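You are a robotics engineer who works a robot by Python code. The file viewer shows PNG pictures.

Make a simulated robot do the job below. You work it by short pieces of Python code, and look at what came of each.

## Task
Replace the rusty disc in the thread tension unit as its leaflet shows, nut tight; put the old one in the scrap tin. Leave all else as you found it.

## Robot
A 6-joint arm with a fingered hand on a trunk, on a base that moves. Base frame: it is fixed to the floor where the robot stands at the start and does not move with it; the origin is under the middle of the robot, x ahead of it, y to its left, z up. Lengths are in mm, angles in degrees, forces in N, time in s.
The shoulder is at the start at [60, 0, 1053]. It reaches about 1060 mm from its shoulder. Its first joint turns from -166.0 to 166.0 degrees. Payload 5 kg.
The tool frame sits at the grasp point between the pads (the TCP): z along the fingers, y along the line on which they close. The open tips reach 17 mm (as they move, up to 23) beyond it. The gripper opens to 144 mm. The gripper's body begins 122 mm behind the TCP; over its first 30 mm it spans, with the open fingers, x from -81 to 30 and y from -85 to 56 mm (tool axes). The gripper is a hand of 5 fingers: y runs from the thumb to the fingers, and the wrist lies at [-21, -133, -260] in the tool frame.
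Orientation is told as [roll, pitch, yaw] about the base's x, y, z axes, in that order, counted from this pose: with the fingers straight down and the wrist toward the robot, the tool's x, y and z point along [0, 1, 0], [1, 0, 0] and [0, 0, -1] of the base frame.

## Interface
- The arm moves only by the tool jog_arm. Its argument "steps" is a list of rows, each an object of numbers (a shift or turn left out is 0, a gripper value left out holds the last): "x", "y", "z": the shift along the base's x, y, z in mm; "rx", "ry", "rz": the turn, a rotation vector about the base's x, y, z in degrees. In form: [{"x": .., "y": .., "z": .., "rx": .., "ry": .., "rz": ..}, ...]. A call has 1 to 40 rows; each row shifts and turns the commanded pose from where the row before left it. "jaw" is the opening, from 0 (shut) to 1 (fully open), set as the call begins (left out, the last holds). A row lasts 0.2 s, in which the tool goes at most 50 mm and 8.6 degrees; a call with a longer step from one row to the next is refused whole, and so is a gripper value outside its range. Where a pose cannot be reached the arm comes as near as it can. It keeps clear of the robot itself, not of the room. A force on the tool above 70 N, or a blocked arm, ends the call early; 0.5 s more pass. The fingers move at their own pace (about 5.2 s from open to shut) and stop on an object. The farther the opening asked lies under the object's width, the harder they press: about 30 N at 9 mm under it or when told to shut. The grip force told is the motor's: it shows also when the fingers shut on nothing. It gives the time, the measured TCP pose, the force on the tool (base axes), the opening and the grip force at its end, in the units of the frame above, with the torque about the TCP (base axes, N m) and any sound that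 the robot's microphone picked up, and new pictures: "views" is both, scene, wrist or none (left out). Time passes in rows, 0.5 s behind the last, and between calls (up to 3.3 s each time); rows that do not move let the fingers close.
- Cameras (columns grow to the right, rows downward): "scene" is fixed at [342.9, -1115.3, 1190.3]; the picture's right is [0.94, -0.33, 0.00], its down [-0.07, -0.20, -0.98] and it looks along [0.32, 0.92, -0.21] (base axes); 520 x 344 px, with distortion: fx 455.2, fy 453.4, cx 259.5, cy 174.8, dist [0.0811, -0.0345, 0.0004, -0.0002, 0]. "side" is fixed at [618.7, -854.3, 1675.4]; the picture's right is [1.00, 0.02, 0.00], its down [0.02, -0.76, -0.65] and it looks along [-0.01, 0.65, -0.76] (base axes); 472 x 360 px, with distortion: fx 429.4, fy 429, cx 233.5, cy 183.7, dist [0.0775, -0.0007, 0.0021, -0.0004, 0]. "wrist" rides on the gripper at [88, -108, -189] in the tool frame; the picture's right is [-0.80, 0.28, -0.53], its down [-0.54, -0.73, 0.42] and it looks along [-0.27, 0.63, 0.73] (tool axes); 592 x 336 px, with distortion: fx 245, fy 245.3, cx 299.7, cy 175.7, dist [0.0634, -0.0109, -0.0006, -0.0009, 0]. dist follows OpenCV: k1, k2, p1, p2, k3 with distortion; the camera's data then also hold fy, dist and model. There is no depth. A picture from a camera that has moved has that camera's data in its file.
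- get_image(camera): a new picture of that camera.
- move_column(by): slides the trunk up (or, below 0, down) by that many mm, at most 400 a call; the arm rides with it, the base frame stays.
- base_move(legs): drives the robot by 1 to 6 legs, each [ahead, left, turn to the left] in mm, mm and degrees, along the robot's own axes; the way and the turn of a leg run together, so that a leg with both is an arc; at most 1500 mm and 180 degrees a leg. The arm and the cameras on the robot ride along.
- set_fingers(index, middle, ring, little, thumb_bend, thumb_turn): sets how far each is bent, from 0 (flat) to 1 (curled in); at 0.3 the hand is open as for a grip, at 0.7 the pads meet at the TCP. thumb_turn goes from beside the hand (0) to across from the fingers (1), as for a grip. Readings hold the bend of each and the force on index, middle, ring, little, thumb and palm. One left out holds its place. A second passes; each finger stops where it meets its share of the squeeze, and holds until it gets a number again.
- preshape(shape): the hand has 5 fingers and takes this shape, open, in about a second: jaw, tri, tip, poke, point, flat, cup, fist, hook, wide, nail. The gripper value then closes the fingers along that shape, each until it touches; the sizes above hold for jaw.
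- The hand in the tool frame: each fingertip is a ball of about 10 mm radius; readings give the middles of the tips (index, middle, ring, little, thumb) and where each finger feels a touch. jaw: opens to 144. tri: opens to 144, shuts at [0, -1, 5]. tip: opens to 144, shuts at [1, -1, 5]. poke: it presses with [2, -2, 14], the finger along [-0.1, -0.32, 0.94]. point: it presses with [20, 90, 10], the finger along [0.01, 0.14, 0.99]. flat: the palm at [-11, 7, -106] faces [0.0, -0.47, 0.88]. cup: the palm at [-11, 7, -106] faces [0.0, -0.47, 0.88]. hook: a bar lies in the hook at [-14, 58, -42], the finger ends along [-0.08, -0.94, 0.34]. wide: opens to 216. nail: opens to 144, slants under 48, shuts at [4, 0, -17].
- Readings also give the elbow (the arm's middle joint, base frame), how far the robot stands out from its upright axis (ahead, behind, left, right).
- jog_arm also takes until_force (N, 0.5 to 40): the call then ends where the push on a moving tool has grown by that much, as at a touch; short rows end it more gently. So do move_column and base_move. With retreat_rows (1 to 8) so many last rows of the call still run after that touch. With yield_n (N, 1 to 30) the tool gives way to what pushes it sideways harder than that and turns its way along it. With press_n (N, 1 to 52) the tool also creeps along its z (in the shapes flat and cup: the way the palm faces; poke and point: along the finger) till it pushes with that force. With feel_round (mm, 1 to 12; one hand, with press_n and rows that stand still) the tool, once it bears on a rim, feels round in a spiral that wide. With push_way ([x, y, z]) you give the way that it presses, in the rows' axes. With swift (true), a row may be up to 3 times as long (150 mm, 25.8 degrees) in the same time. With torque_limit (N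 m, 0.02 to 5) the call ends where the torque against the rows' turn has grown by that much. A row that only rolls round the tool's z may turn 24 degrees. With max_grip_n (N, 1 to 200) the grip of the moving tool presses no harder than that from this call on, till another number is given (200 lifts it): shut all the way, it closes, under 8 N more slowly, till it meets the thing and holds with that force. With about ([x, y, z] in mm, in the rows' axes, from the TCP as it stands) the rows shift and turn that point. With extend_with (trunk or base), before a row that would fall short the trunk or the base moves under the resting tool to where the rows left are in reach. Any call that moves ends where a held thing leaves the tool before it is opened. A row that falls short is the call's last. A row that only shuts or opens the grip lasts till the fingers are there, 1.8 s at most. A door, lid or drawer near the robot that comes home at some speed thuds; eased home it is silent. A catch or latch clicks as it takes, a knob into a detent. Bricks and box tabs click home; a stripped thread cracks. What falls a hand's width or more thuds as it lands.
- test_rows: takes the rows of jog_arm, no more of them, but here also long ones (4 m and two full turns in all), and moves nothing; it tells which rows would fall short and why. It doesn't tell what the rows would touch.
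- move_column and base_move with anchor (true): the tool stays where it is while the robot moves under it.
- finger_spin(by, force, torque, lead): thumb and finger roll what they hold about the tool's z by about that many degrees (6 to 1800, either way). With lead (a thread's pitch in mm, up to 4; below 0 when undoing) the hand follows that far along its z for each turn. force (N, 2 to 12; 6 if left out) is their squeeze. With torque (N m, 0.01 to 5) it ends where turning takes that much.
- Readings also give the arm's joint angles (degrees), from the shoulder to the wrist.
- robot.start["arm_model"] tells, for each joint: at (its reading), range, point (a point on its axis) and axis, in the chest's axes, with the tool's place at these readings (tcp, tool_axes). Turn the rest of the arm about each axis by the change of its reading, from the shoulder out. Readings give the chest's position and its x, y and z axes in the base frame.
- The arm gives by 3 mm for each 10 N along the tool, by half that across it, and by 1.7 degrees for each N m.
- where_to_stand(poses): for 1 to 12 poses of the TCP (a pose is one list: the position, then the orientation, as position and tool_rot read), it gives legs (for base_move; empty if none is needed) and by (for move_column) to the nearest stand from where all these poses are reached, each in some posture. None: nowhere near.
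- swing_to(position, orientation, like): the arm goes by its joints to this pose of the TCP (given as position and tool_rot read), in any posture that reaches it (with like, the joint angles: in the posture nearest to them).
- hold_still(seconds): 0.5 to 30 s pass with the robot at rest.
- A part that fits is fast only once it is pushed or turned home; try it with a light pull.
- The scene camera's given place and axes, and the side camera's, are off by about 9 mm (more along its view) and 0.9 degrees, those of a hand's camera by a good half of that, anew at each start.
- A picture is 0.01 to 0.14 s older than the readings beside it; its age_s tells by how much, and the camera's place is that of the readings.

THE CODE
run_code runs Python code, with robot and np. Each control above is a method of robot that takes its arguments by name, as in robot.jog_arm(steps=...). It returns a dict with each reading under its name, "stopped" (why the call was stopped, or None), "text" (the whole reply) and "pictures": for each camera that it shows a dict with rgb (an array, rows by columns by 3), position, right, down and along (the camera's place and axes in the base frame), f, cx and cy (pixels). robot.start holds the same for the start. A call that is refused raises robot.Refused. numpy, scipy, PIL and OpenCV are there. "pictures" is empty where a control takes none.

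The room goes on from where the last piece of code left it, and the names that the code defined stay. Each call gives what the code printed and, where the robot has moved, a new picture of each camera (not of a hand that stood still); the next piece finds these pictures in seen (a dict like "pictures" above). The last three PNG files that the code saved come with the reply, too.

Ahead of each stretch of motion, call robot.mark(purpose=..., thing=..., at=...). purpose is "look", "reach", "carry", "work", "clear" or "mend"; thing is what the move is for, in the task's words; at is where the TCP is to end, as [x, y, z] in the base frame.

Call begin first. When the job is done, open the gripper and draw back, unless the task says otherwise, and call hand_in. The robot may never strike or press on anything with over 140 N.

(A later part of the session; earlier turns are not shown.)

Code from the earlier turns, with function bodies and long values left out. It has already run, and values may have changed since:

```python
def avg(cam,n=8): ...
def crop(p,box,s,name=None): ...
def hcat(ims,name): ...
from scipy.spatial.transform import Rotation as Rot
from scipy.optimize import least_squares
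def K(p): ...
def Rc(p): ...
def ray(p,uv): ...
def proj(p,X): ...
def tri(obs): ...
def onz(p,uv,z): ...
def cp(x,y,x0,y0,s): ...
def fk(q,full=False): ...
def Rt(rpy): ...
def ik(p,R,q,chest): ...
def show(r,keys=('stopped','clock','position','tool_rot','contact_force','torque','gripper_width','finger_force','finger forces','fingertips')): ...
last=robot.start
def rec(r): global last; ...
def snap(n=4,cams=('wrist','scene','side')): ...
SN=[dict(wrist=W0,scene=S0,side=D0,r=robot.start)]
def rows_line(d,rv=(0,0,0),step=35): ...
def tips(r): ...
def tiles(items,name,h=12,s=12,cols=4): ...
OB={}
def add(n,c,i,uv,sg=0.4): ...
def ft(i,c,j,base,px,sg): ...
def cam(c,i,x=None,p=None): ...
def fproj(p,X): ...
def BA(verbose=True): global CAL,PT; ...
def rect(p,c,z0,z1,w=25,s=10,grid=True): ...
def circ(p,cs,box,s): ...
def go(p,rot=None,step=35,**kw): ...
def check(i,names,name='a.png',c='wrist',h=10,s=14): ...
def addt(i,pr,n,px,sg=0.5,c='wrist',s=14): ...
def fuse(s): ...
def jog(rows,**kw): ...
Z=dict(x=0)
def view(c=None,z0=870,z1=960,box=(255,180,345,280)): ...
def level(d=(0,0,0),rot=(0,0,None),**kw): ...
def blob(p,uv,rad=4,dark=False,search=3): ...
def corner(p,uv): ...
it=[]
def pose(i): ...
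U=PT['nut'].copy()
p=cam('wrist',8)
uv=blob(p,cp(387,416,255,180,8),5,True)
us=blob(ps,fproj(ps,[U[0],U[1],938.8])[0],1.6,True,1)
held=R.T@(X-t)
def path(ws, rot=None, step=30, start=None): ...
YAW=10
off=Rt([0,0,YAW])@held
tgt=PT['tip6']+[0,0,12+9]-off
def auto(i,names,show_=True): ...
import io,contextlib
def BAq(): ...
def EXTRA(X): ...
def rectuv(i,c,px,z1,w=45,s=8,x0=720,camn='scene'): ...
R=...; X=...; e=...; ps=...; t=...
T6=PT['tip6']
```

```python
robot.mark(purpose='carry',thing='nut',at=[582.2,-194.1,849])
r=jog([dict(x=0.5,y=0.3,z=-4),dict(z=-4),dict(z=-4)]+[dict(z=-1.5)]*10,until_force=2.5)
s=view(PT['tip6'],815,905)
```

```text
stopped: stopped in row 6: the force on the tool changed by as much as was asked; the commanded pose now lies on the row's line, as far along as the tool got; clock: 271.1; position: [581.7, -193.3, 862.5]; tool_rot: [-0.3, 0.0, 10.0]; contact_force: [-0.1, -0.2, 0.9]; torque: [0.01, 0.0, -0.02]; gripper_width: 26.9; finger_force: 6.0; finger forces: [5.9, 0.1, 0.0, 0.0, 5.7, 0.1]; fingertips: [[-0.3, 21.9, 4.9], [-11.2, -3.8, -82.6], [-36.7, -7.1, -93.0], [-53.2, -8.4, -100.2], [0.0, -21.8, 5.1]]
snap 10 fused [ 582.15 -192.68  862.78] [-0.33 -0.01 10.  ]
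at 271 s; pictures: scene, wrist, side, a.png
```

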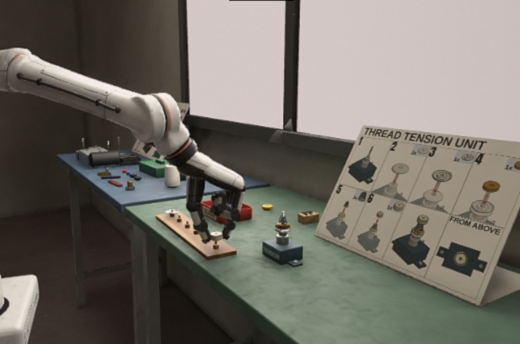

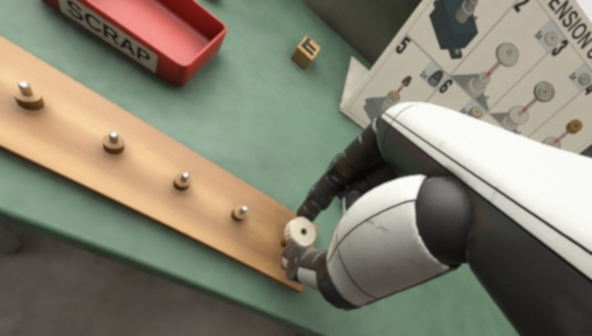

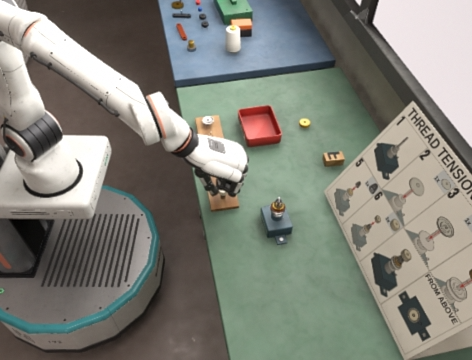

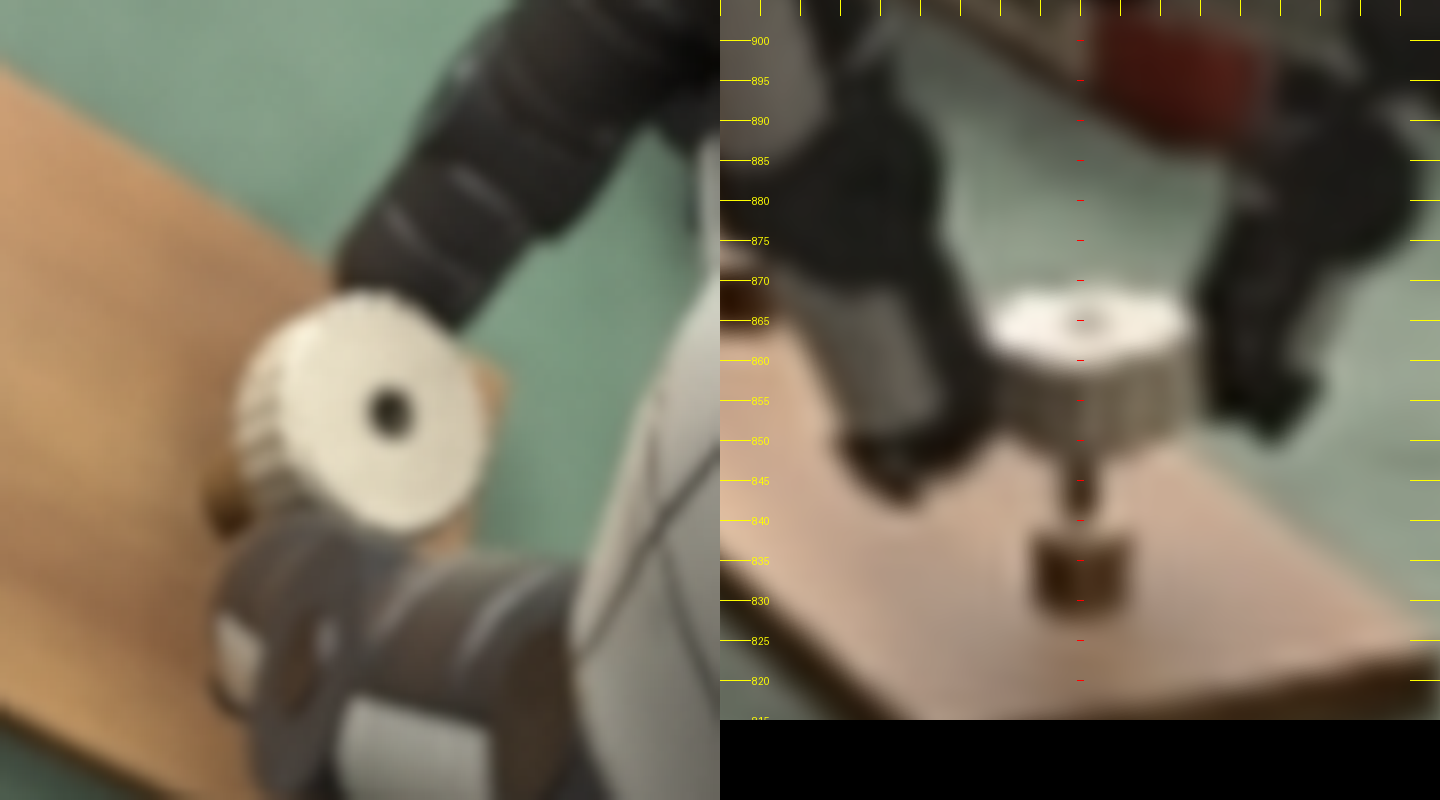

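```python
def locate(i,names):
    # refine the hand's pose of snap i from known points
    global CAL
    CAL=np.r_[CAL,np.zeros(max(0,24+6*i-len(CAL)))];CAL[18+6*i:24+6*i]=0
    p=cam('wrist',i);ob=[(n,blob(p,fproj(p,PT[n])[0],7 if 'screw' in n else 4)) for n in names]
    def f(e):
        x=CAL.copy();x[18+6*i:24+6*i]=e;p=cam('wrist',i,x)
        return np.r_[e/[.45,.45,.45,.06,.06,.06],np.concatenate([(fproj(p,PT[n])[0]-uv)/.3 for n,uv in ob])]
    s=least_squares(f,np.zeros(6));CAL[18+6*i:24+6*i]=s.x;print('located',pose(i)[0],'corr',s.x,'res',(s.fun[6:]*.3).round(1))
    for n,uv in ob:
        if n in OB and not any(o[0]=='wrist' and o[1]==i for o in OB[n]): add(n,'wrist',i,uv,0.35)
    return pose(i)
t,R=locate(10,['tip2','tip3','tip4','tip5'])
X,e=tri([(cam('wrist',10),cp(390,414,255,180,8)),rectuv(10,T6,(1087,322),905)]);print(X,e,R.T@(X-t),X-T6)
print(last['text'])
```

```text
located [ 582.56 -193.15  862.34] corr [ 0.41 -0.47 -0.44 -0.03 -0.01 -0.01] res [ 0.1  0.1 -0.   0.1 -0.  -0.  -0.  -0.1]
[ 583.09 -192.67  864.19] [array([ 0.2, -0.3]), array([-0.1,  0.1])] [ 0.37  0.6  -1.85] [ 0.89  0.94 15.52]
clock: 271.1
position: [581.7, -193.3, 862.5]
tool_rot: [-0.3, 0.0, 10.0]
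contact_force: [-0.1, -0.2, 0.9]
torque: [0.01, 0.0, -0.02]
gripper_width: 26.9
finger_force: 6.0
shape: tip
bend: [0.63, 1.0, 1.0, 1.0, 0.63, 1.0]
finger forces: [5.9, 0.1, 0.0, 0.0, 5.7, 0.1]
fingertips: [[-0.3, 21.9, 4.9], [-11.2, -3.8, -82.6], [-36.7, -7.1, -93.0], [-53.2, -8.4, -100.2], [0.0, -21.8, 5.1]]
touch: [[1.2, 14.9, 5.1], -, -, -, [0.1, -13.3, 3.4]]
joint angles: [30.9, 2.7, 0.0, 104.2, 16.9, 55.9, -72.2]
elbow: [109.5, -28.3, 1207.4]
joints allow a turn about the tool's z of: [170.0, -80.0]
trunk travel left (down, up): [-263.0, 327.0]
robot x, y, heading: [-2.7, -0.6, 0.2]
stands out: [647.0, 319.0, 319.0, 319.0]
chest position: [0.3, -0.0, 853.5]
chest axes: [[1.0, 0.0, -0.0007], [0.0, 1.0, 0.0001], [0.0007, -0.0001, 1.0]]
stopped in row 6: the force on the tool changed by as much as was asked; the commanded pose now lies on the row's line, as far along as the tool got
at 271 s; pictures: none, as the robot has not moved
```

```python
r=jog([dict(x=-0.7,y=-0.7),dict(z=-1),dict(z=-1)]+[dict(z=-1.5)]*8,until_force=3.5)
s=view(PT['tip6'],815,905);t,R=locate(len(SN)-1,['tip3','tip4','tip5'])
```

```text
stopped: stopped in row 11: the force on the tool changed by as much as was asked; the commanded pose now lies on the row's line, as far along as the tool got; clock: 273.8; position: [581.1, -194.2, 853.1]; tool_rot: [-0.3, 0.1, 10.0]; contact_force: [0.0, 0.7, 0.4]; torque: [0.04, -0.02, 0.02]; gripper_width: 23.7; finger_force: 6.6; finger forces: [4.5, 0.1, 0.0, 0.0, 4.8, 0.0]; fingertips: [[1.4, 22.1, 6.1], [-11.2, -3.8, -82.6], [-36.7, -7.1, -93.0], [-53.2, -8.4, -100.2], [0.6, -22.7, 3.5]]
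snap 11 fused [ 581.75 -194.09  853.1 ] [-0.33  0.11 10.01]
located [ 582.18 -193.98  853.31] corr [ 0.42  0.11  0.2   0.01  0.   -0.02] res [ 0.1 -0.1 -0.  -0.   0.  -0. ]
at 274 s; pictures: scene, wrist, side, a.png
```

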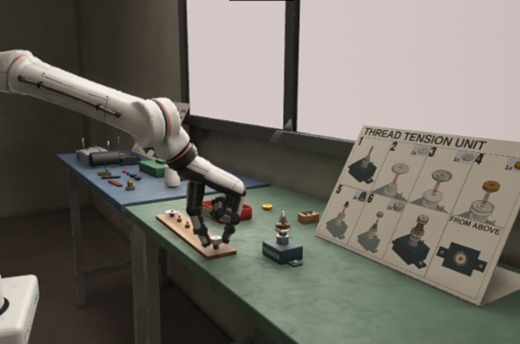

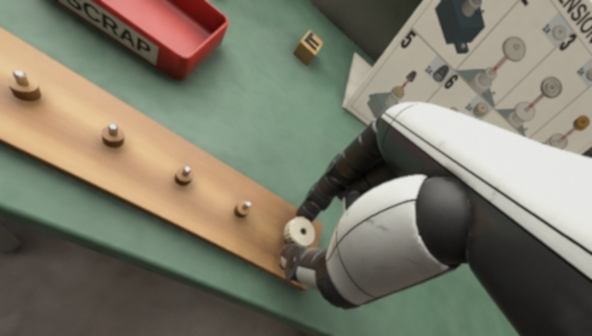

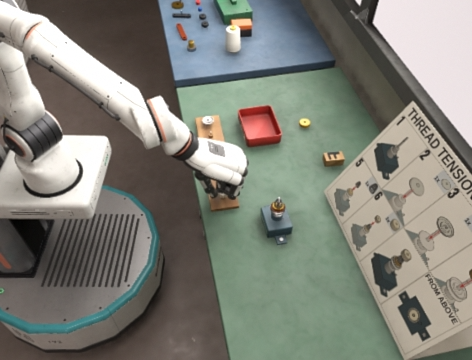

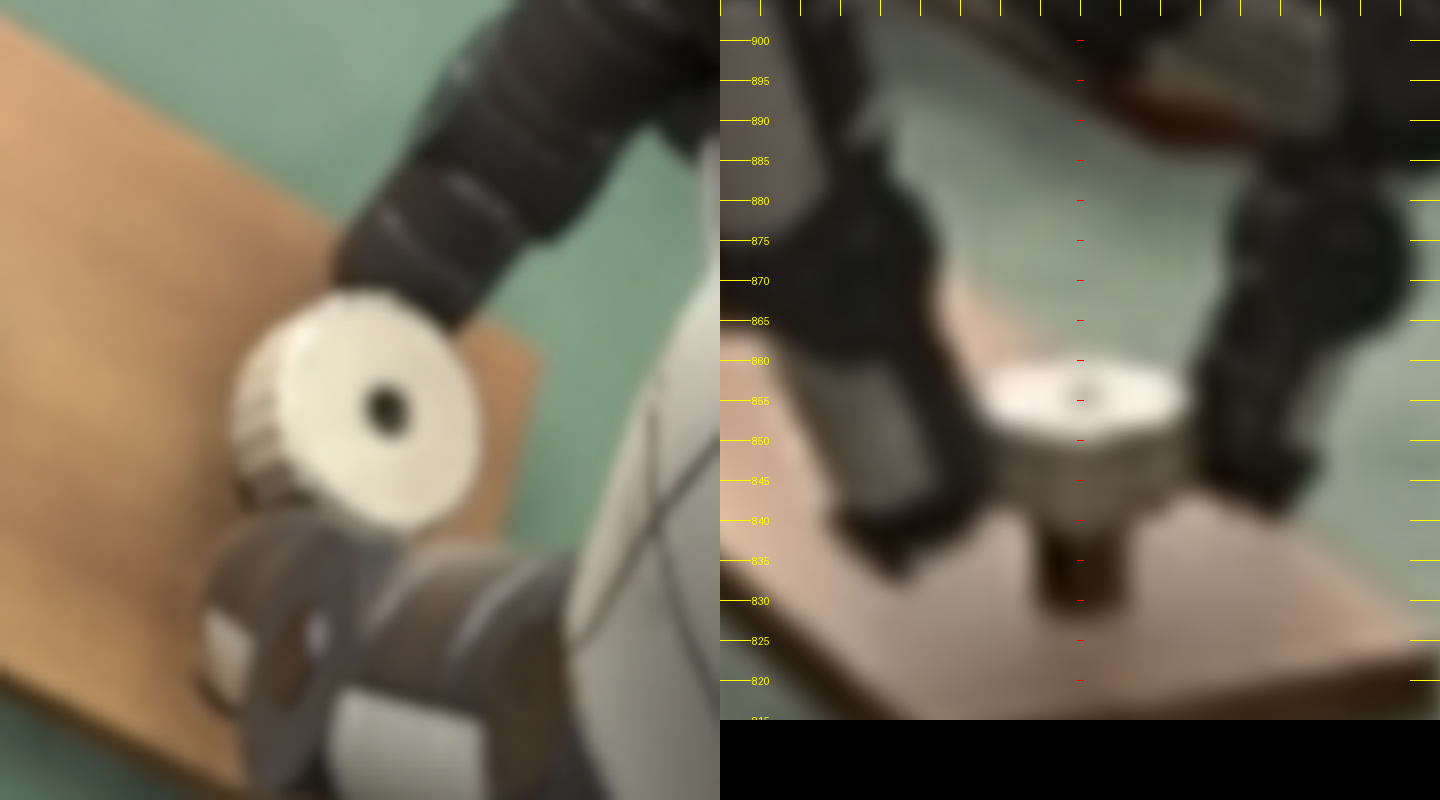

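```python
NUT_TCP=t.copy()
robot.mark(purpose='clear',thing='nut',at=list(t+[0,0,30]))
r=jog([Z,Z],jaw=0.27)
robot.mark(purpose='reach',thing='spring',at=[U[0]+0.4,U[1]-0.4,911.5])
r=jog(path([t+[0,0,30],[640,-225,945],[700,-259,958],[U[0]+0.4,U[1]-0.4,945]],rot=[0,0,YAW],step=[15,30,30,10]))
s=view();t,R=locate(len(SN)-1,['screw2','tip5','tip6'])
crop(s['scene'],(190,222,240,262),12,'b.png')
```

```text
stopped: None; clock: 275.5; position: [580.7, -193.9, 853.1]; tool_rot: [-0.3, 0.1, 10.0]; contact_force: [0.9, 0.2, 0.1]; torque: [0.01, 0.0, -0.01]; gripper_width: 39.0; finger_force: 0.0; finger forces: [0.0, 0.0, 0.0, 0.0, 0.1, 0.1]; fingertips: [[0.1, 29.8, 6.5], [-11.5, -6.7, -69.6], [-36.1, -8.6, -80.0], [-51.7, -10.9, -90.3], [-0.7, -30.9, 4.0]]
stopped: None; clock: 278.5; position: [709.7, -265.5, 945.6]; tool_rot: [-0.3, 0.2, 10.0]; contact_force: [0.0, 0.5, -0.3]; torque: [0.0, 0.0, -0.01]; gripper_width: 39.0; finger_force: 0.0; finger forces: [0.1, 0.0, 0.0, 0.0, 0.1, 0.1]; fingertips: [[0.1, 29.8, 6.5], [-11.8, -5.9, -67.1], [-35.5, -9.8, -79.0], [-52.6, -11.7, -87.9], [-0.7, -30.9, 4.0]]
snap 12 fused [ 710.57 -265.45  945.56] [-0.25  0.16 10.01]
located [ 708.9  -266.45  945.56] corr [-1.68 -1.    0.   -0.06 -0.02 -0.16] res [ 0.3 -2.   2.5 -3.  -3.   5. ]
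at 279 s; pictures: scene, wrist, side, a.png, b.png
```

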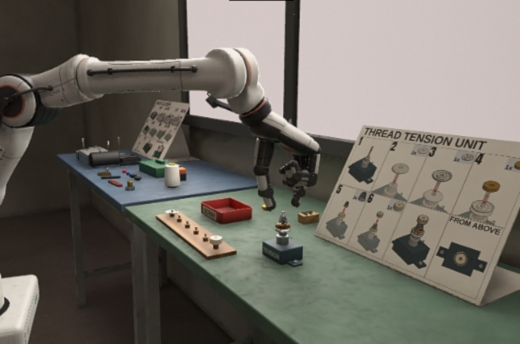

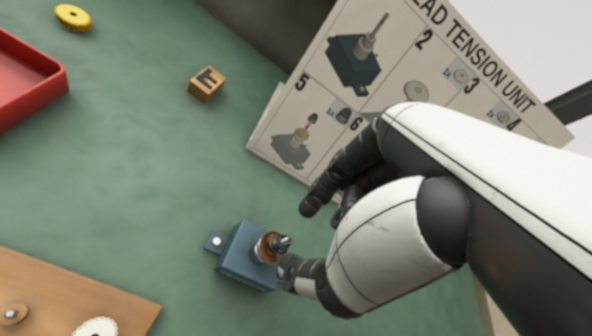

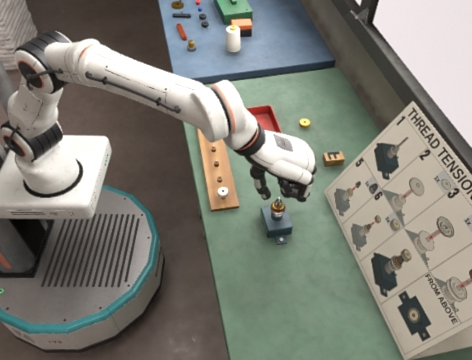

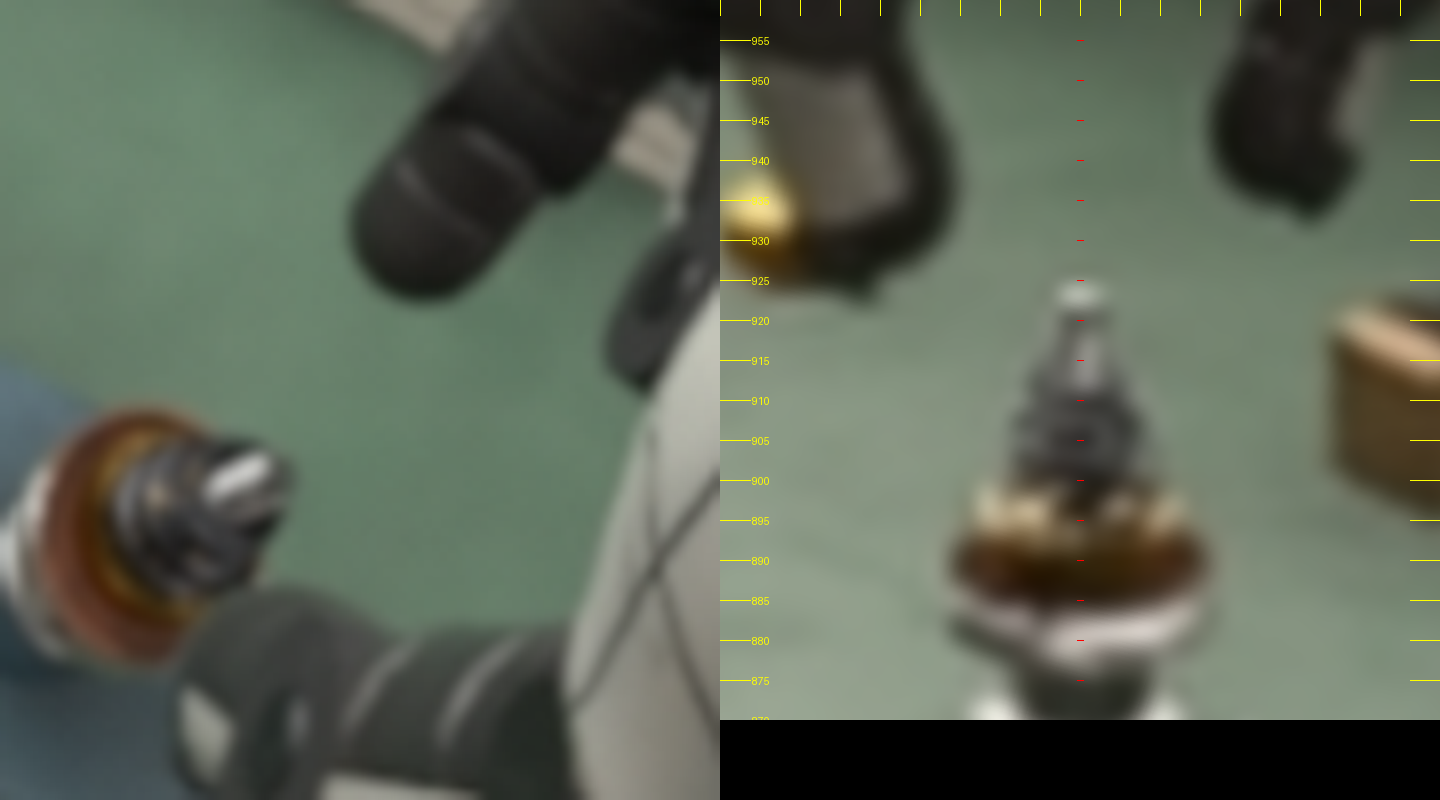

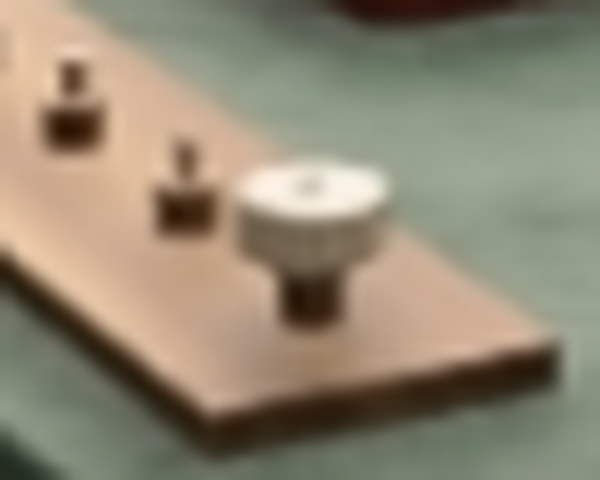

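```python
OB['tip6']=[o for o in OB['tip6'] if o[1]!=12]
t,R=locate(12,['screw2','tip5'])
tg=np.array([U[0]+0.4,U[1]-0.4,911.8])
r=jog(path([tg],step=12),jaw=0.2)
s=view();t,R=locate(len(SN)-1,['screw2'])
```

```text
located [ 710.99 -265.59  945.43] corr [ 0.42 -0.13 -0.13 -0.01 -0.02  0.01] res [-0.1 -0.1  0.1  0.1]
stopped: None; clock: 279.8; position: [710.4, -264.6, 911.8]; tool_rot: [-0.3, 0.1, 10.0]; contact_force: [0.5, -0.1, 0.2]; torque: [0.0, 0.0, -0.01]; gripper_width: 26.9; finger_force: 0.0; finger forces: [0.0, 0.0, 0.0, 0.1, 0.0, 0.0]; fingertips: [[-0.4, 24.7, 5.7], [-12.7, -4.9, -67.7], [-35.7, -10.2, -78.5], [-52.6, -11.7, -87.9], [0.1, -25.3, 5.6]]
snap 13 fused [ 710.28 -265.11  911.82] [-0.33  0.03 10.04]
located [ 710.35 -264.92  911.83] corr [ 0.08  0.18  0.02  0.01 -0.   -0.  ] res [-0.  -0.1]
at 280 s; pictures: scene, wrist, side, a.png
```

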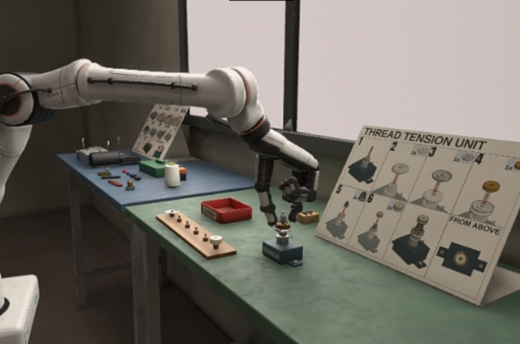

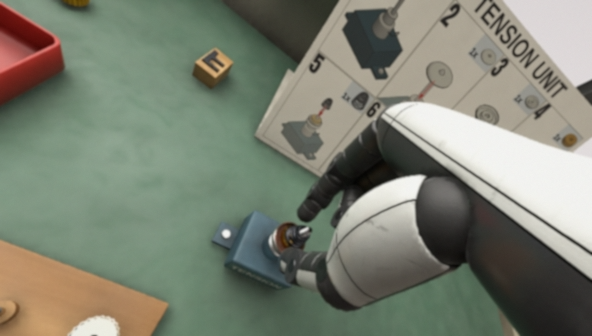

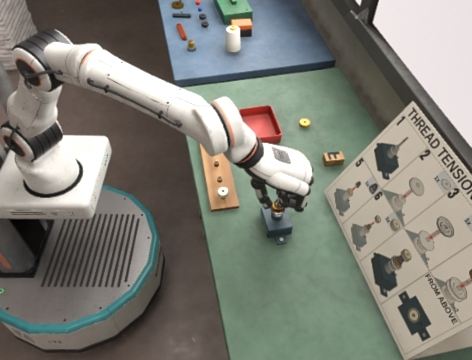

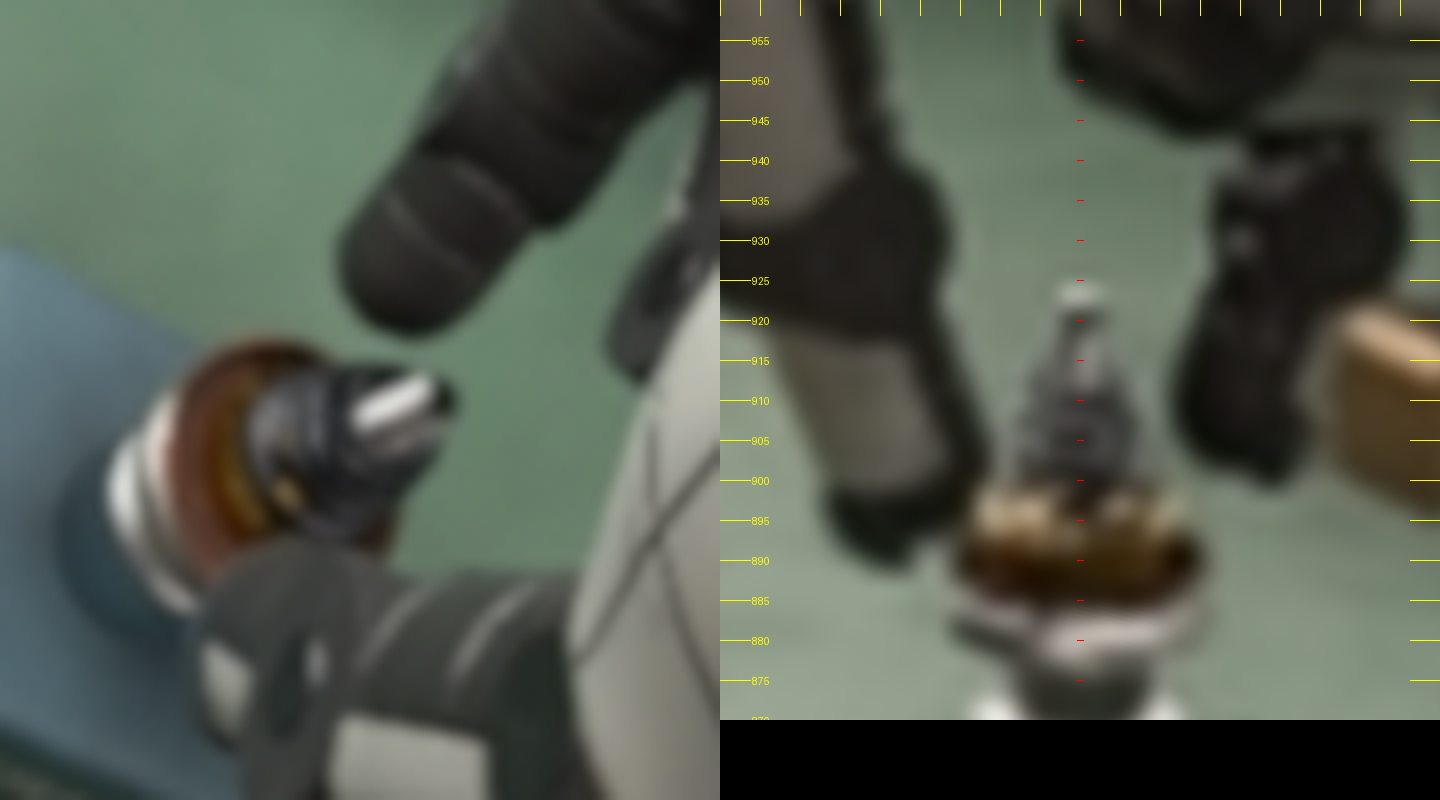

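```python
def show(r,keys=('stopped','clock','position','tool_rot','contact_force','mean force','torque','gripper_width','finger_force','finger forces','touch','sound')):
    print('; '.join(f'{k}: {r.get(k)}' for k in keys if k in r),'tips',r['fingertips'][0],r['fingertips'][4])
    ex=[k for k in r if k not in robot.start and k not in keys and not k.startswith('joints allow')]
    if ex: print({k:r[k] for k in ex})
r=jog([Z]*4,jaw=0,max_grip_n=5)
s=view();t,R=locate(len(SN)-1,['screw2'])
```

```text
stopped: None; clock: 281.4; position: [710.6, -264.6, 912.0]; tool_rot: [-0.3, 0.1, 10.0]; contact_force: [0.2, 0.3, 1.9]; mean force: [0.0, 0.12, 0.81]; torque: [-0.02, 0.02, -0.02]; gripper_width: 9.7; finger_force: 5.3; finger forces: [6.4, 0.1, 0.0, 0.0, 6.7, 0.1]; touch: [[1.9, 9.0, 7.2], None, None, None, [-1.2, -9.8, 6.7]] tips [0.3, 16.9, 5.0] [-1.3, -20.1, 5.2]
snap 14 fused [ 710.43 -265.23  912.15] [-0.37  0.03 10.01]
located [ 710.43 -264.96  912.13] corr [-0.    0.28 -0.02  0.01 -0.   -0.  ] res [-0.1 -0.1]
at 281 s; pictures: scene, wrist, side, a.png
```

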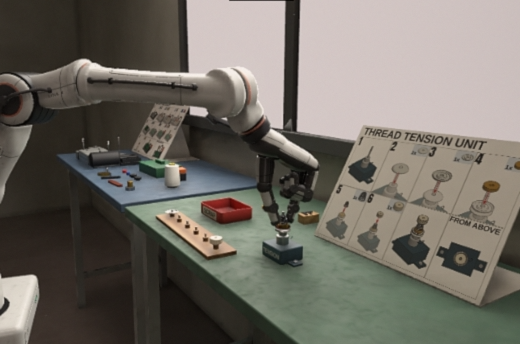

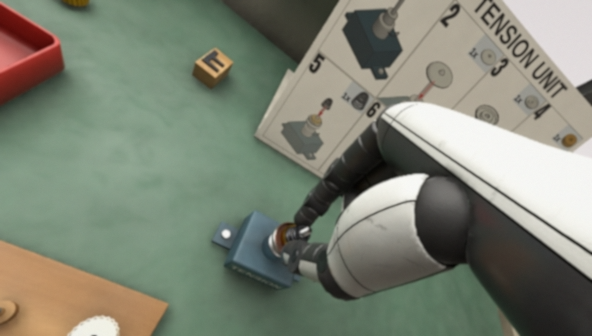

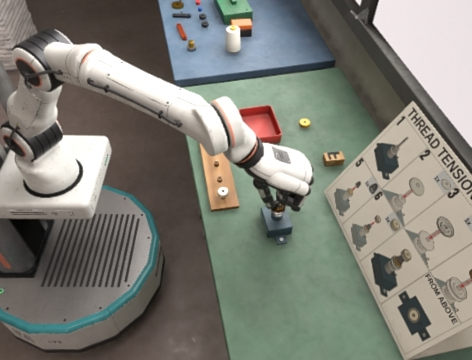

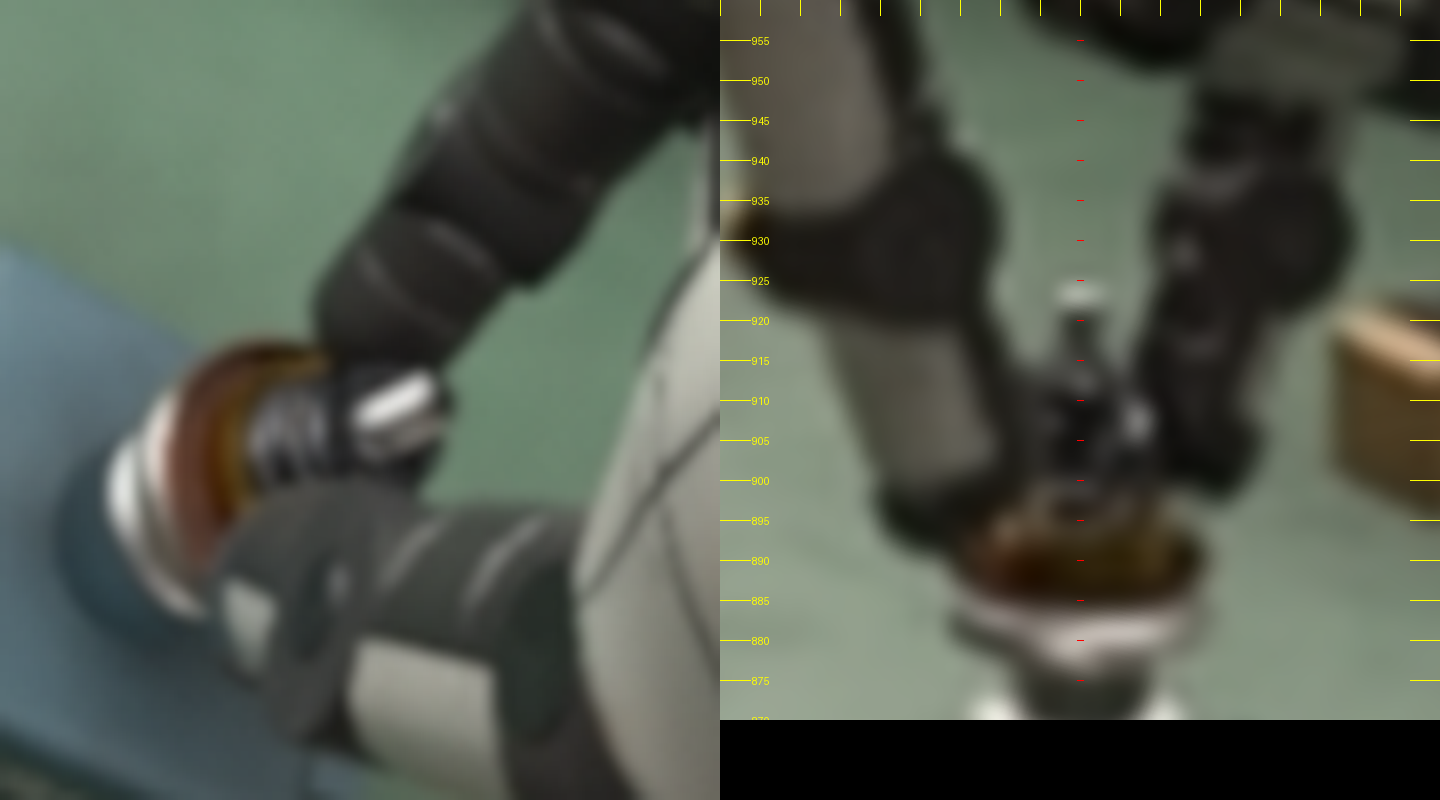

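```python
SPR_TCP=t.copy();SPR_off=R.T@(np.array([U[0],U[1],896])-t);print(SPR_off)
T5=PT['tip5'].copy()
robot.mark(purpose='carry',thing='spring',at=[T5[0],T5[1],856])
r=jog([dict(z=-0.0+3)]*2+[dict(z=4)]*8,until_force=5)
s=view();t,R=locate(len(SN)-1,['screw2','tip5'])
```

```text
[ 0.31  0.02 16.12]
stopped: None; clock: 283.8; position: [711.5, -265.0, 949.1]; tool_rot: [-0.3, 0.1, 10.0]; contact_force: [0.1, 0.4, 0.0]; torque: [-0.02, 0.0, -0.01]; gripper_width: 9.3; finger_force: 4.5; finger forces: [4.7, 0.0, 0.1, 0.0, 4.5, 0.0]; touch: [[0.9, 7.3, 7.2], None, None, None, [1.2, -8.7, 6.0]] tips [1.1, 15.5, 6.3] [0.4, -16.7, 3.5]
snap 15 fused [ 711.   -265.04  949.79] [-0.36  0.07  9.99]
located [ 711.17 -265.38  949.65] corr [ 0.17 -0.34 -0.14 -0.01 -0.01  0.02] res [-0.1 -0.1  0.1  0.1]
at 284 s; pictures: scene, wrist, side, a.png
```

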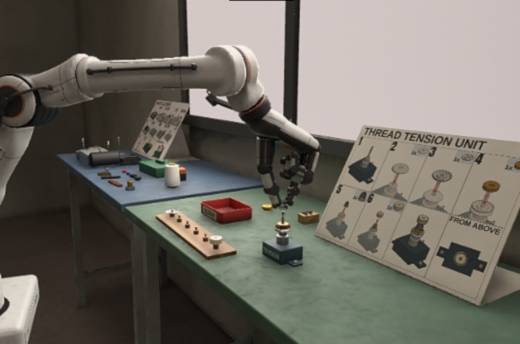

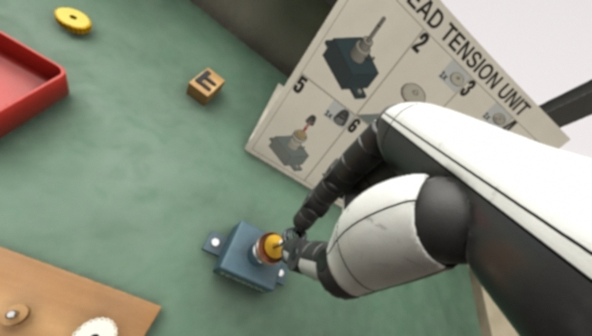

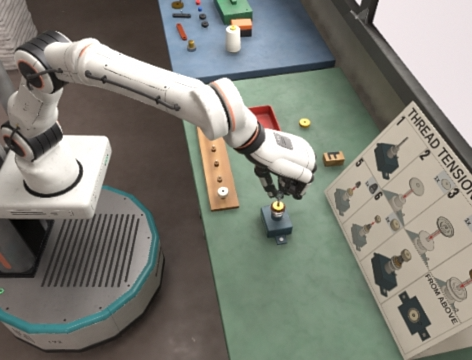

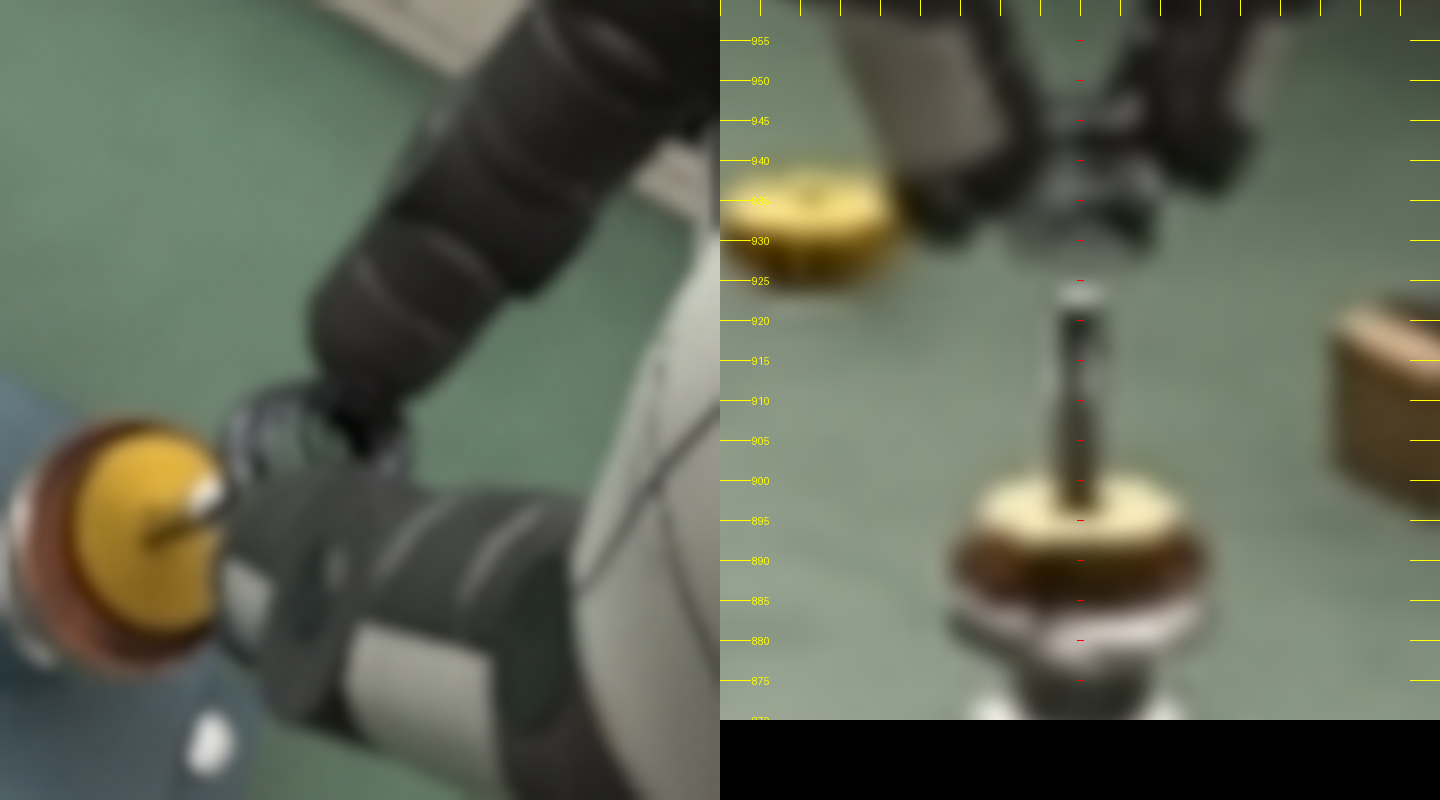

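```python
tgt=np.array([T5[0]+0.4,T5[1]-0.5,877])
r=jog(path([t+[-25,20,4],tgt+[14,-12,22],tgt],step=[15,28,12]))
s=view(T5,815,905);t,R=locate(len(SN)-1,['tip2','tip3','tip4'])
crop(s['wrist'],(0,50,120,150),8,'b.png')
```

```text
stopped: None; clock: 287.1; position: [571.2, -140.2, 877.3]; tool_rot: [-0.5, 0.0, 10.1]; contact_force: [-0.3, -0.2, 0.1]; torque: [0.04, 0.01, -0.03]; gripper_width: 9.3; finger_force: 4.5; finger forces: [4.6, 0.1, 0.0, 0.1, 4.5, 0.0]; touch: [[1.2, 7.7, 6.9], None, None, None, [0.9, -7.8, 6.2]] tips [1.1, 15.5, 6.3] [0.4, -16.7, 3.5]
snap 16 fused [ 570.93 -139.39  876.88] [-0.39  0.01 10.02]
located [ 570.97 -140.01  876.8 ] corr [ 0.04 -0.61 -0.09 -0.01 -0.   -0.  ] res [0.  0.  0.1 0.1 0.1 0.1]
at 287 s; pictures: scene, wrist, side, a.png, b.png
```

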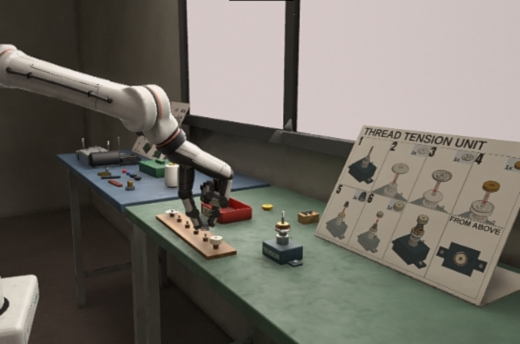

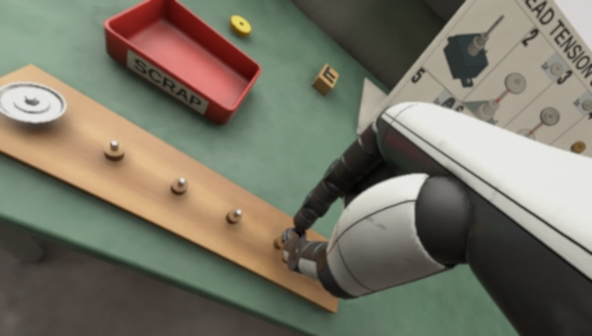

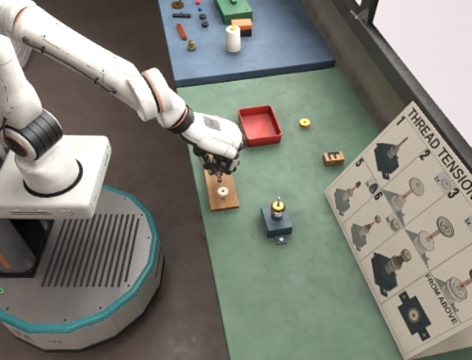

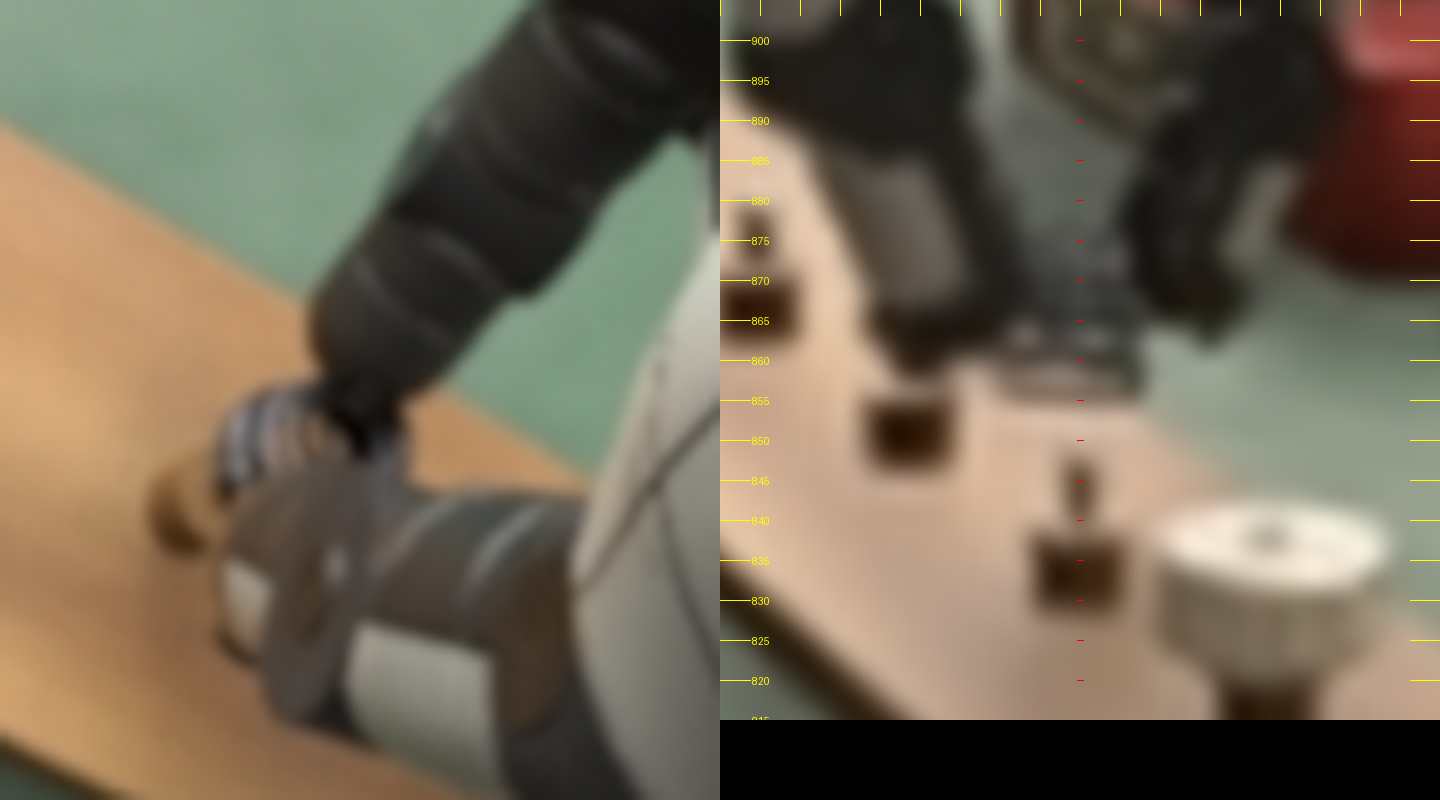

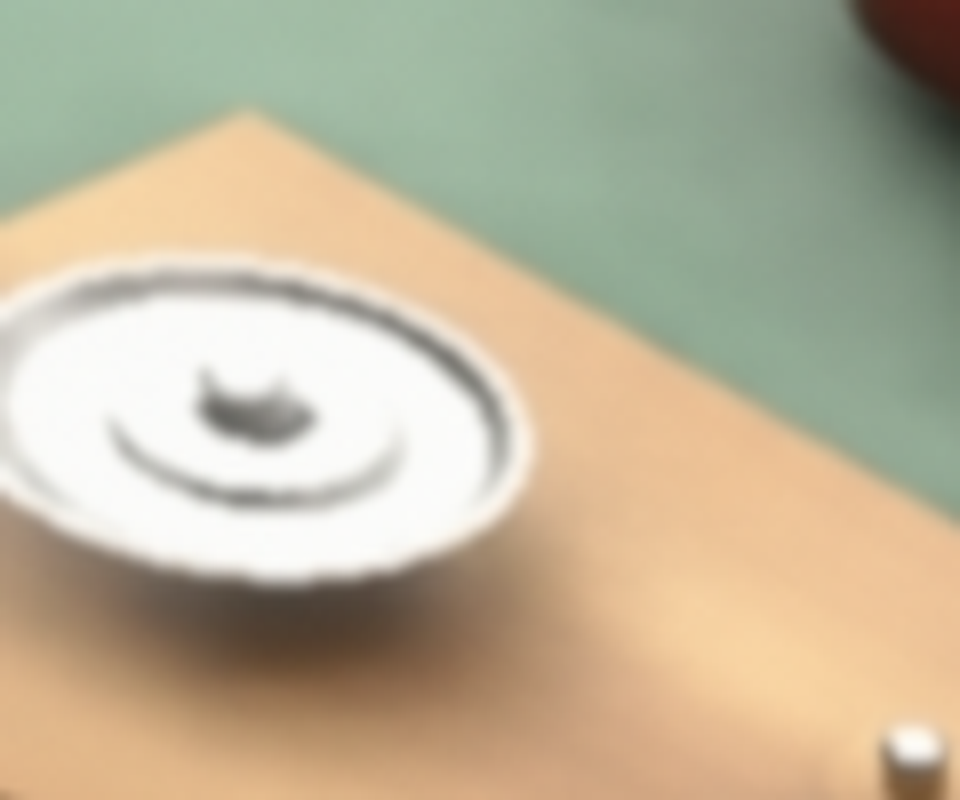

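```python
Xb=t+R@np.array([0.5,-0.3,19.5]);print(Xb,Xb-T5)
cs=[(*Xb,10),(Xb[0],Xb[1],Xb[2]+17,6),(T5[0],T5[1],839.3,6),(T5[0],T5[1],828.7,6)]
c=fproj(cam('side',16),Xb)[0].astype(int);c2=fproj(cam('scene',16),Xb)[0].astype(int)
hcat([circ(cam('wrist',16),cs,(268,220,314,260),14),circ(cam('scene',16),cs,(c2[0]-12,c2[1]-16,c2[0]+12,c2[1]+20),16),circ(cam('side',16),cs,(c[0]-12,c[1]-16,c[0]+12,c[1]+20),16)],'a.png')
```

```text
[ 570.61 -139.7   857.29] [-1.13 -0.06  8.57]
at 287 s; pictures: a.png
```

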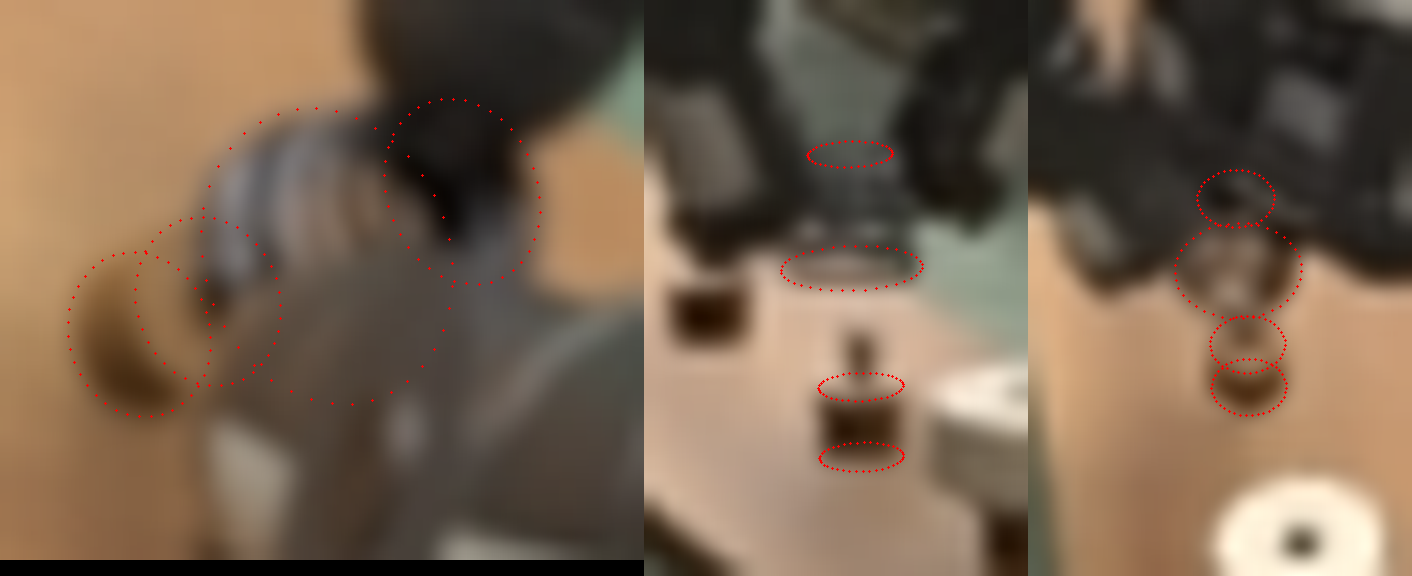

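```python
r=jog([dict(x=0.9,z=-3),dict(z=-2)]+[dict(z=-1.5)]*18,until_force=3)
s=view(T5,815,905);t,R=locate(len(SN)-1,['tip2','tip3','tip4'])
```

```text
stopped: stopped in row 13: the force on the tool changed by as much as was asked; the commanded pose now lies on the row's line, as far along as the tool got; clock: 290.1; position: [573.1, -139.4, 860.9]; tool_rot: [-0.2, 0.0, 10.0]; contact_force: [0.8, 0.0, 0.6]; torque: [0.03, 0.01, -0.01]; gripper_width: 9.4; finger_force: 5.2; finger forces: [4.9, 0.0, 0.1, 0.0, 5.1, 0.0]; touch: [[1.3, 7.2, 7.4], None, None, None, [0.7, -8.1, 6.3]] tips [1.1, 15.5, 6.3] [0.4, -16.7, 3.5]
{'stopped in row 13': "the force on the tool changed by as much as was asked; the commanded pose now lies on the row's line, as far along as the tool got"}
snap 17 fused [ 572.17 -139.49  861.14] [-0.3  -0.   10.01]
located [ 572.43 -139.8   860.78] corr [ 0.26 -0.31 -0.36 -0.01 -0.   -0.01] res [ 0.2  0.1 -0.   0.  -0.2 -0.1]
at 290 s; pictures: scene, wrist, side, a.png
```

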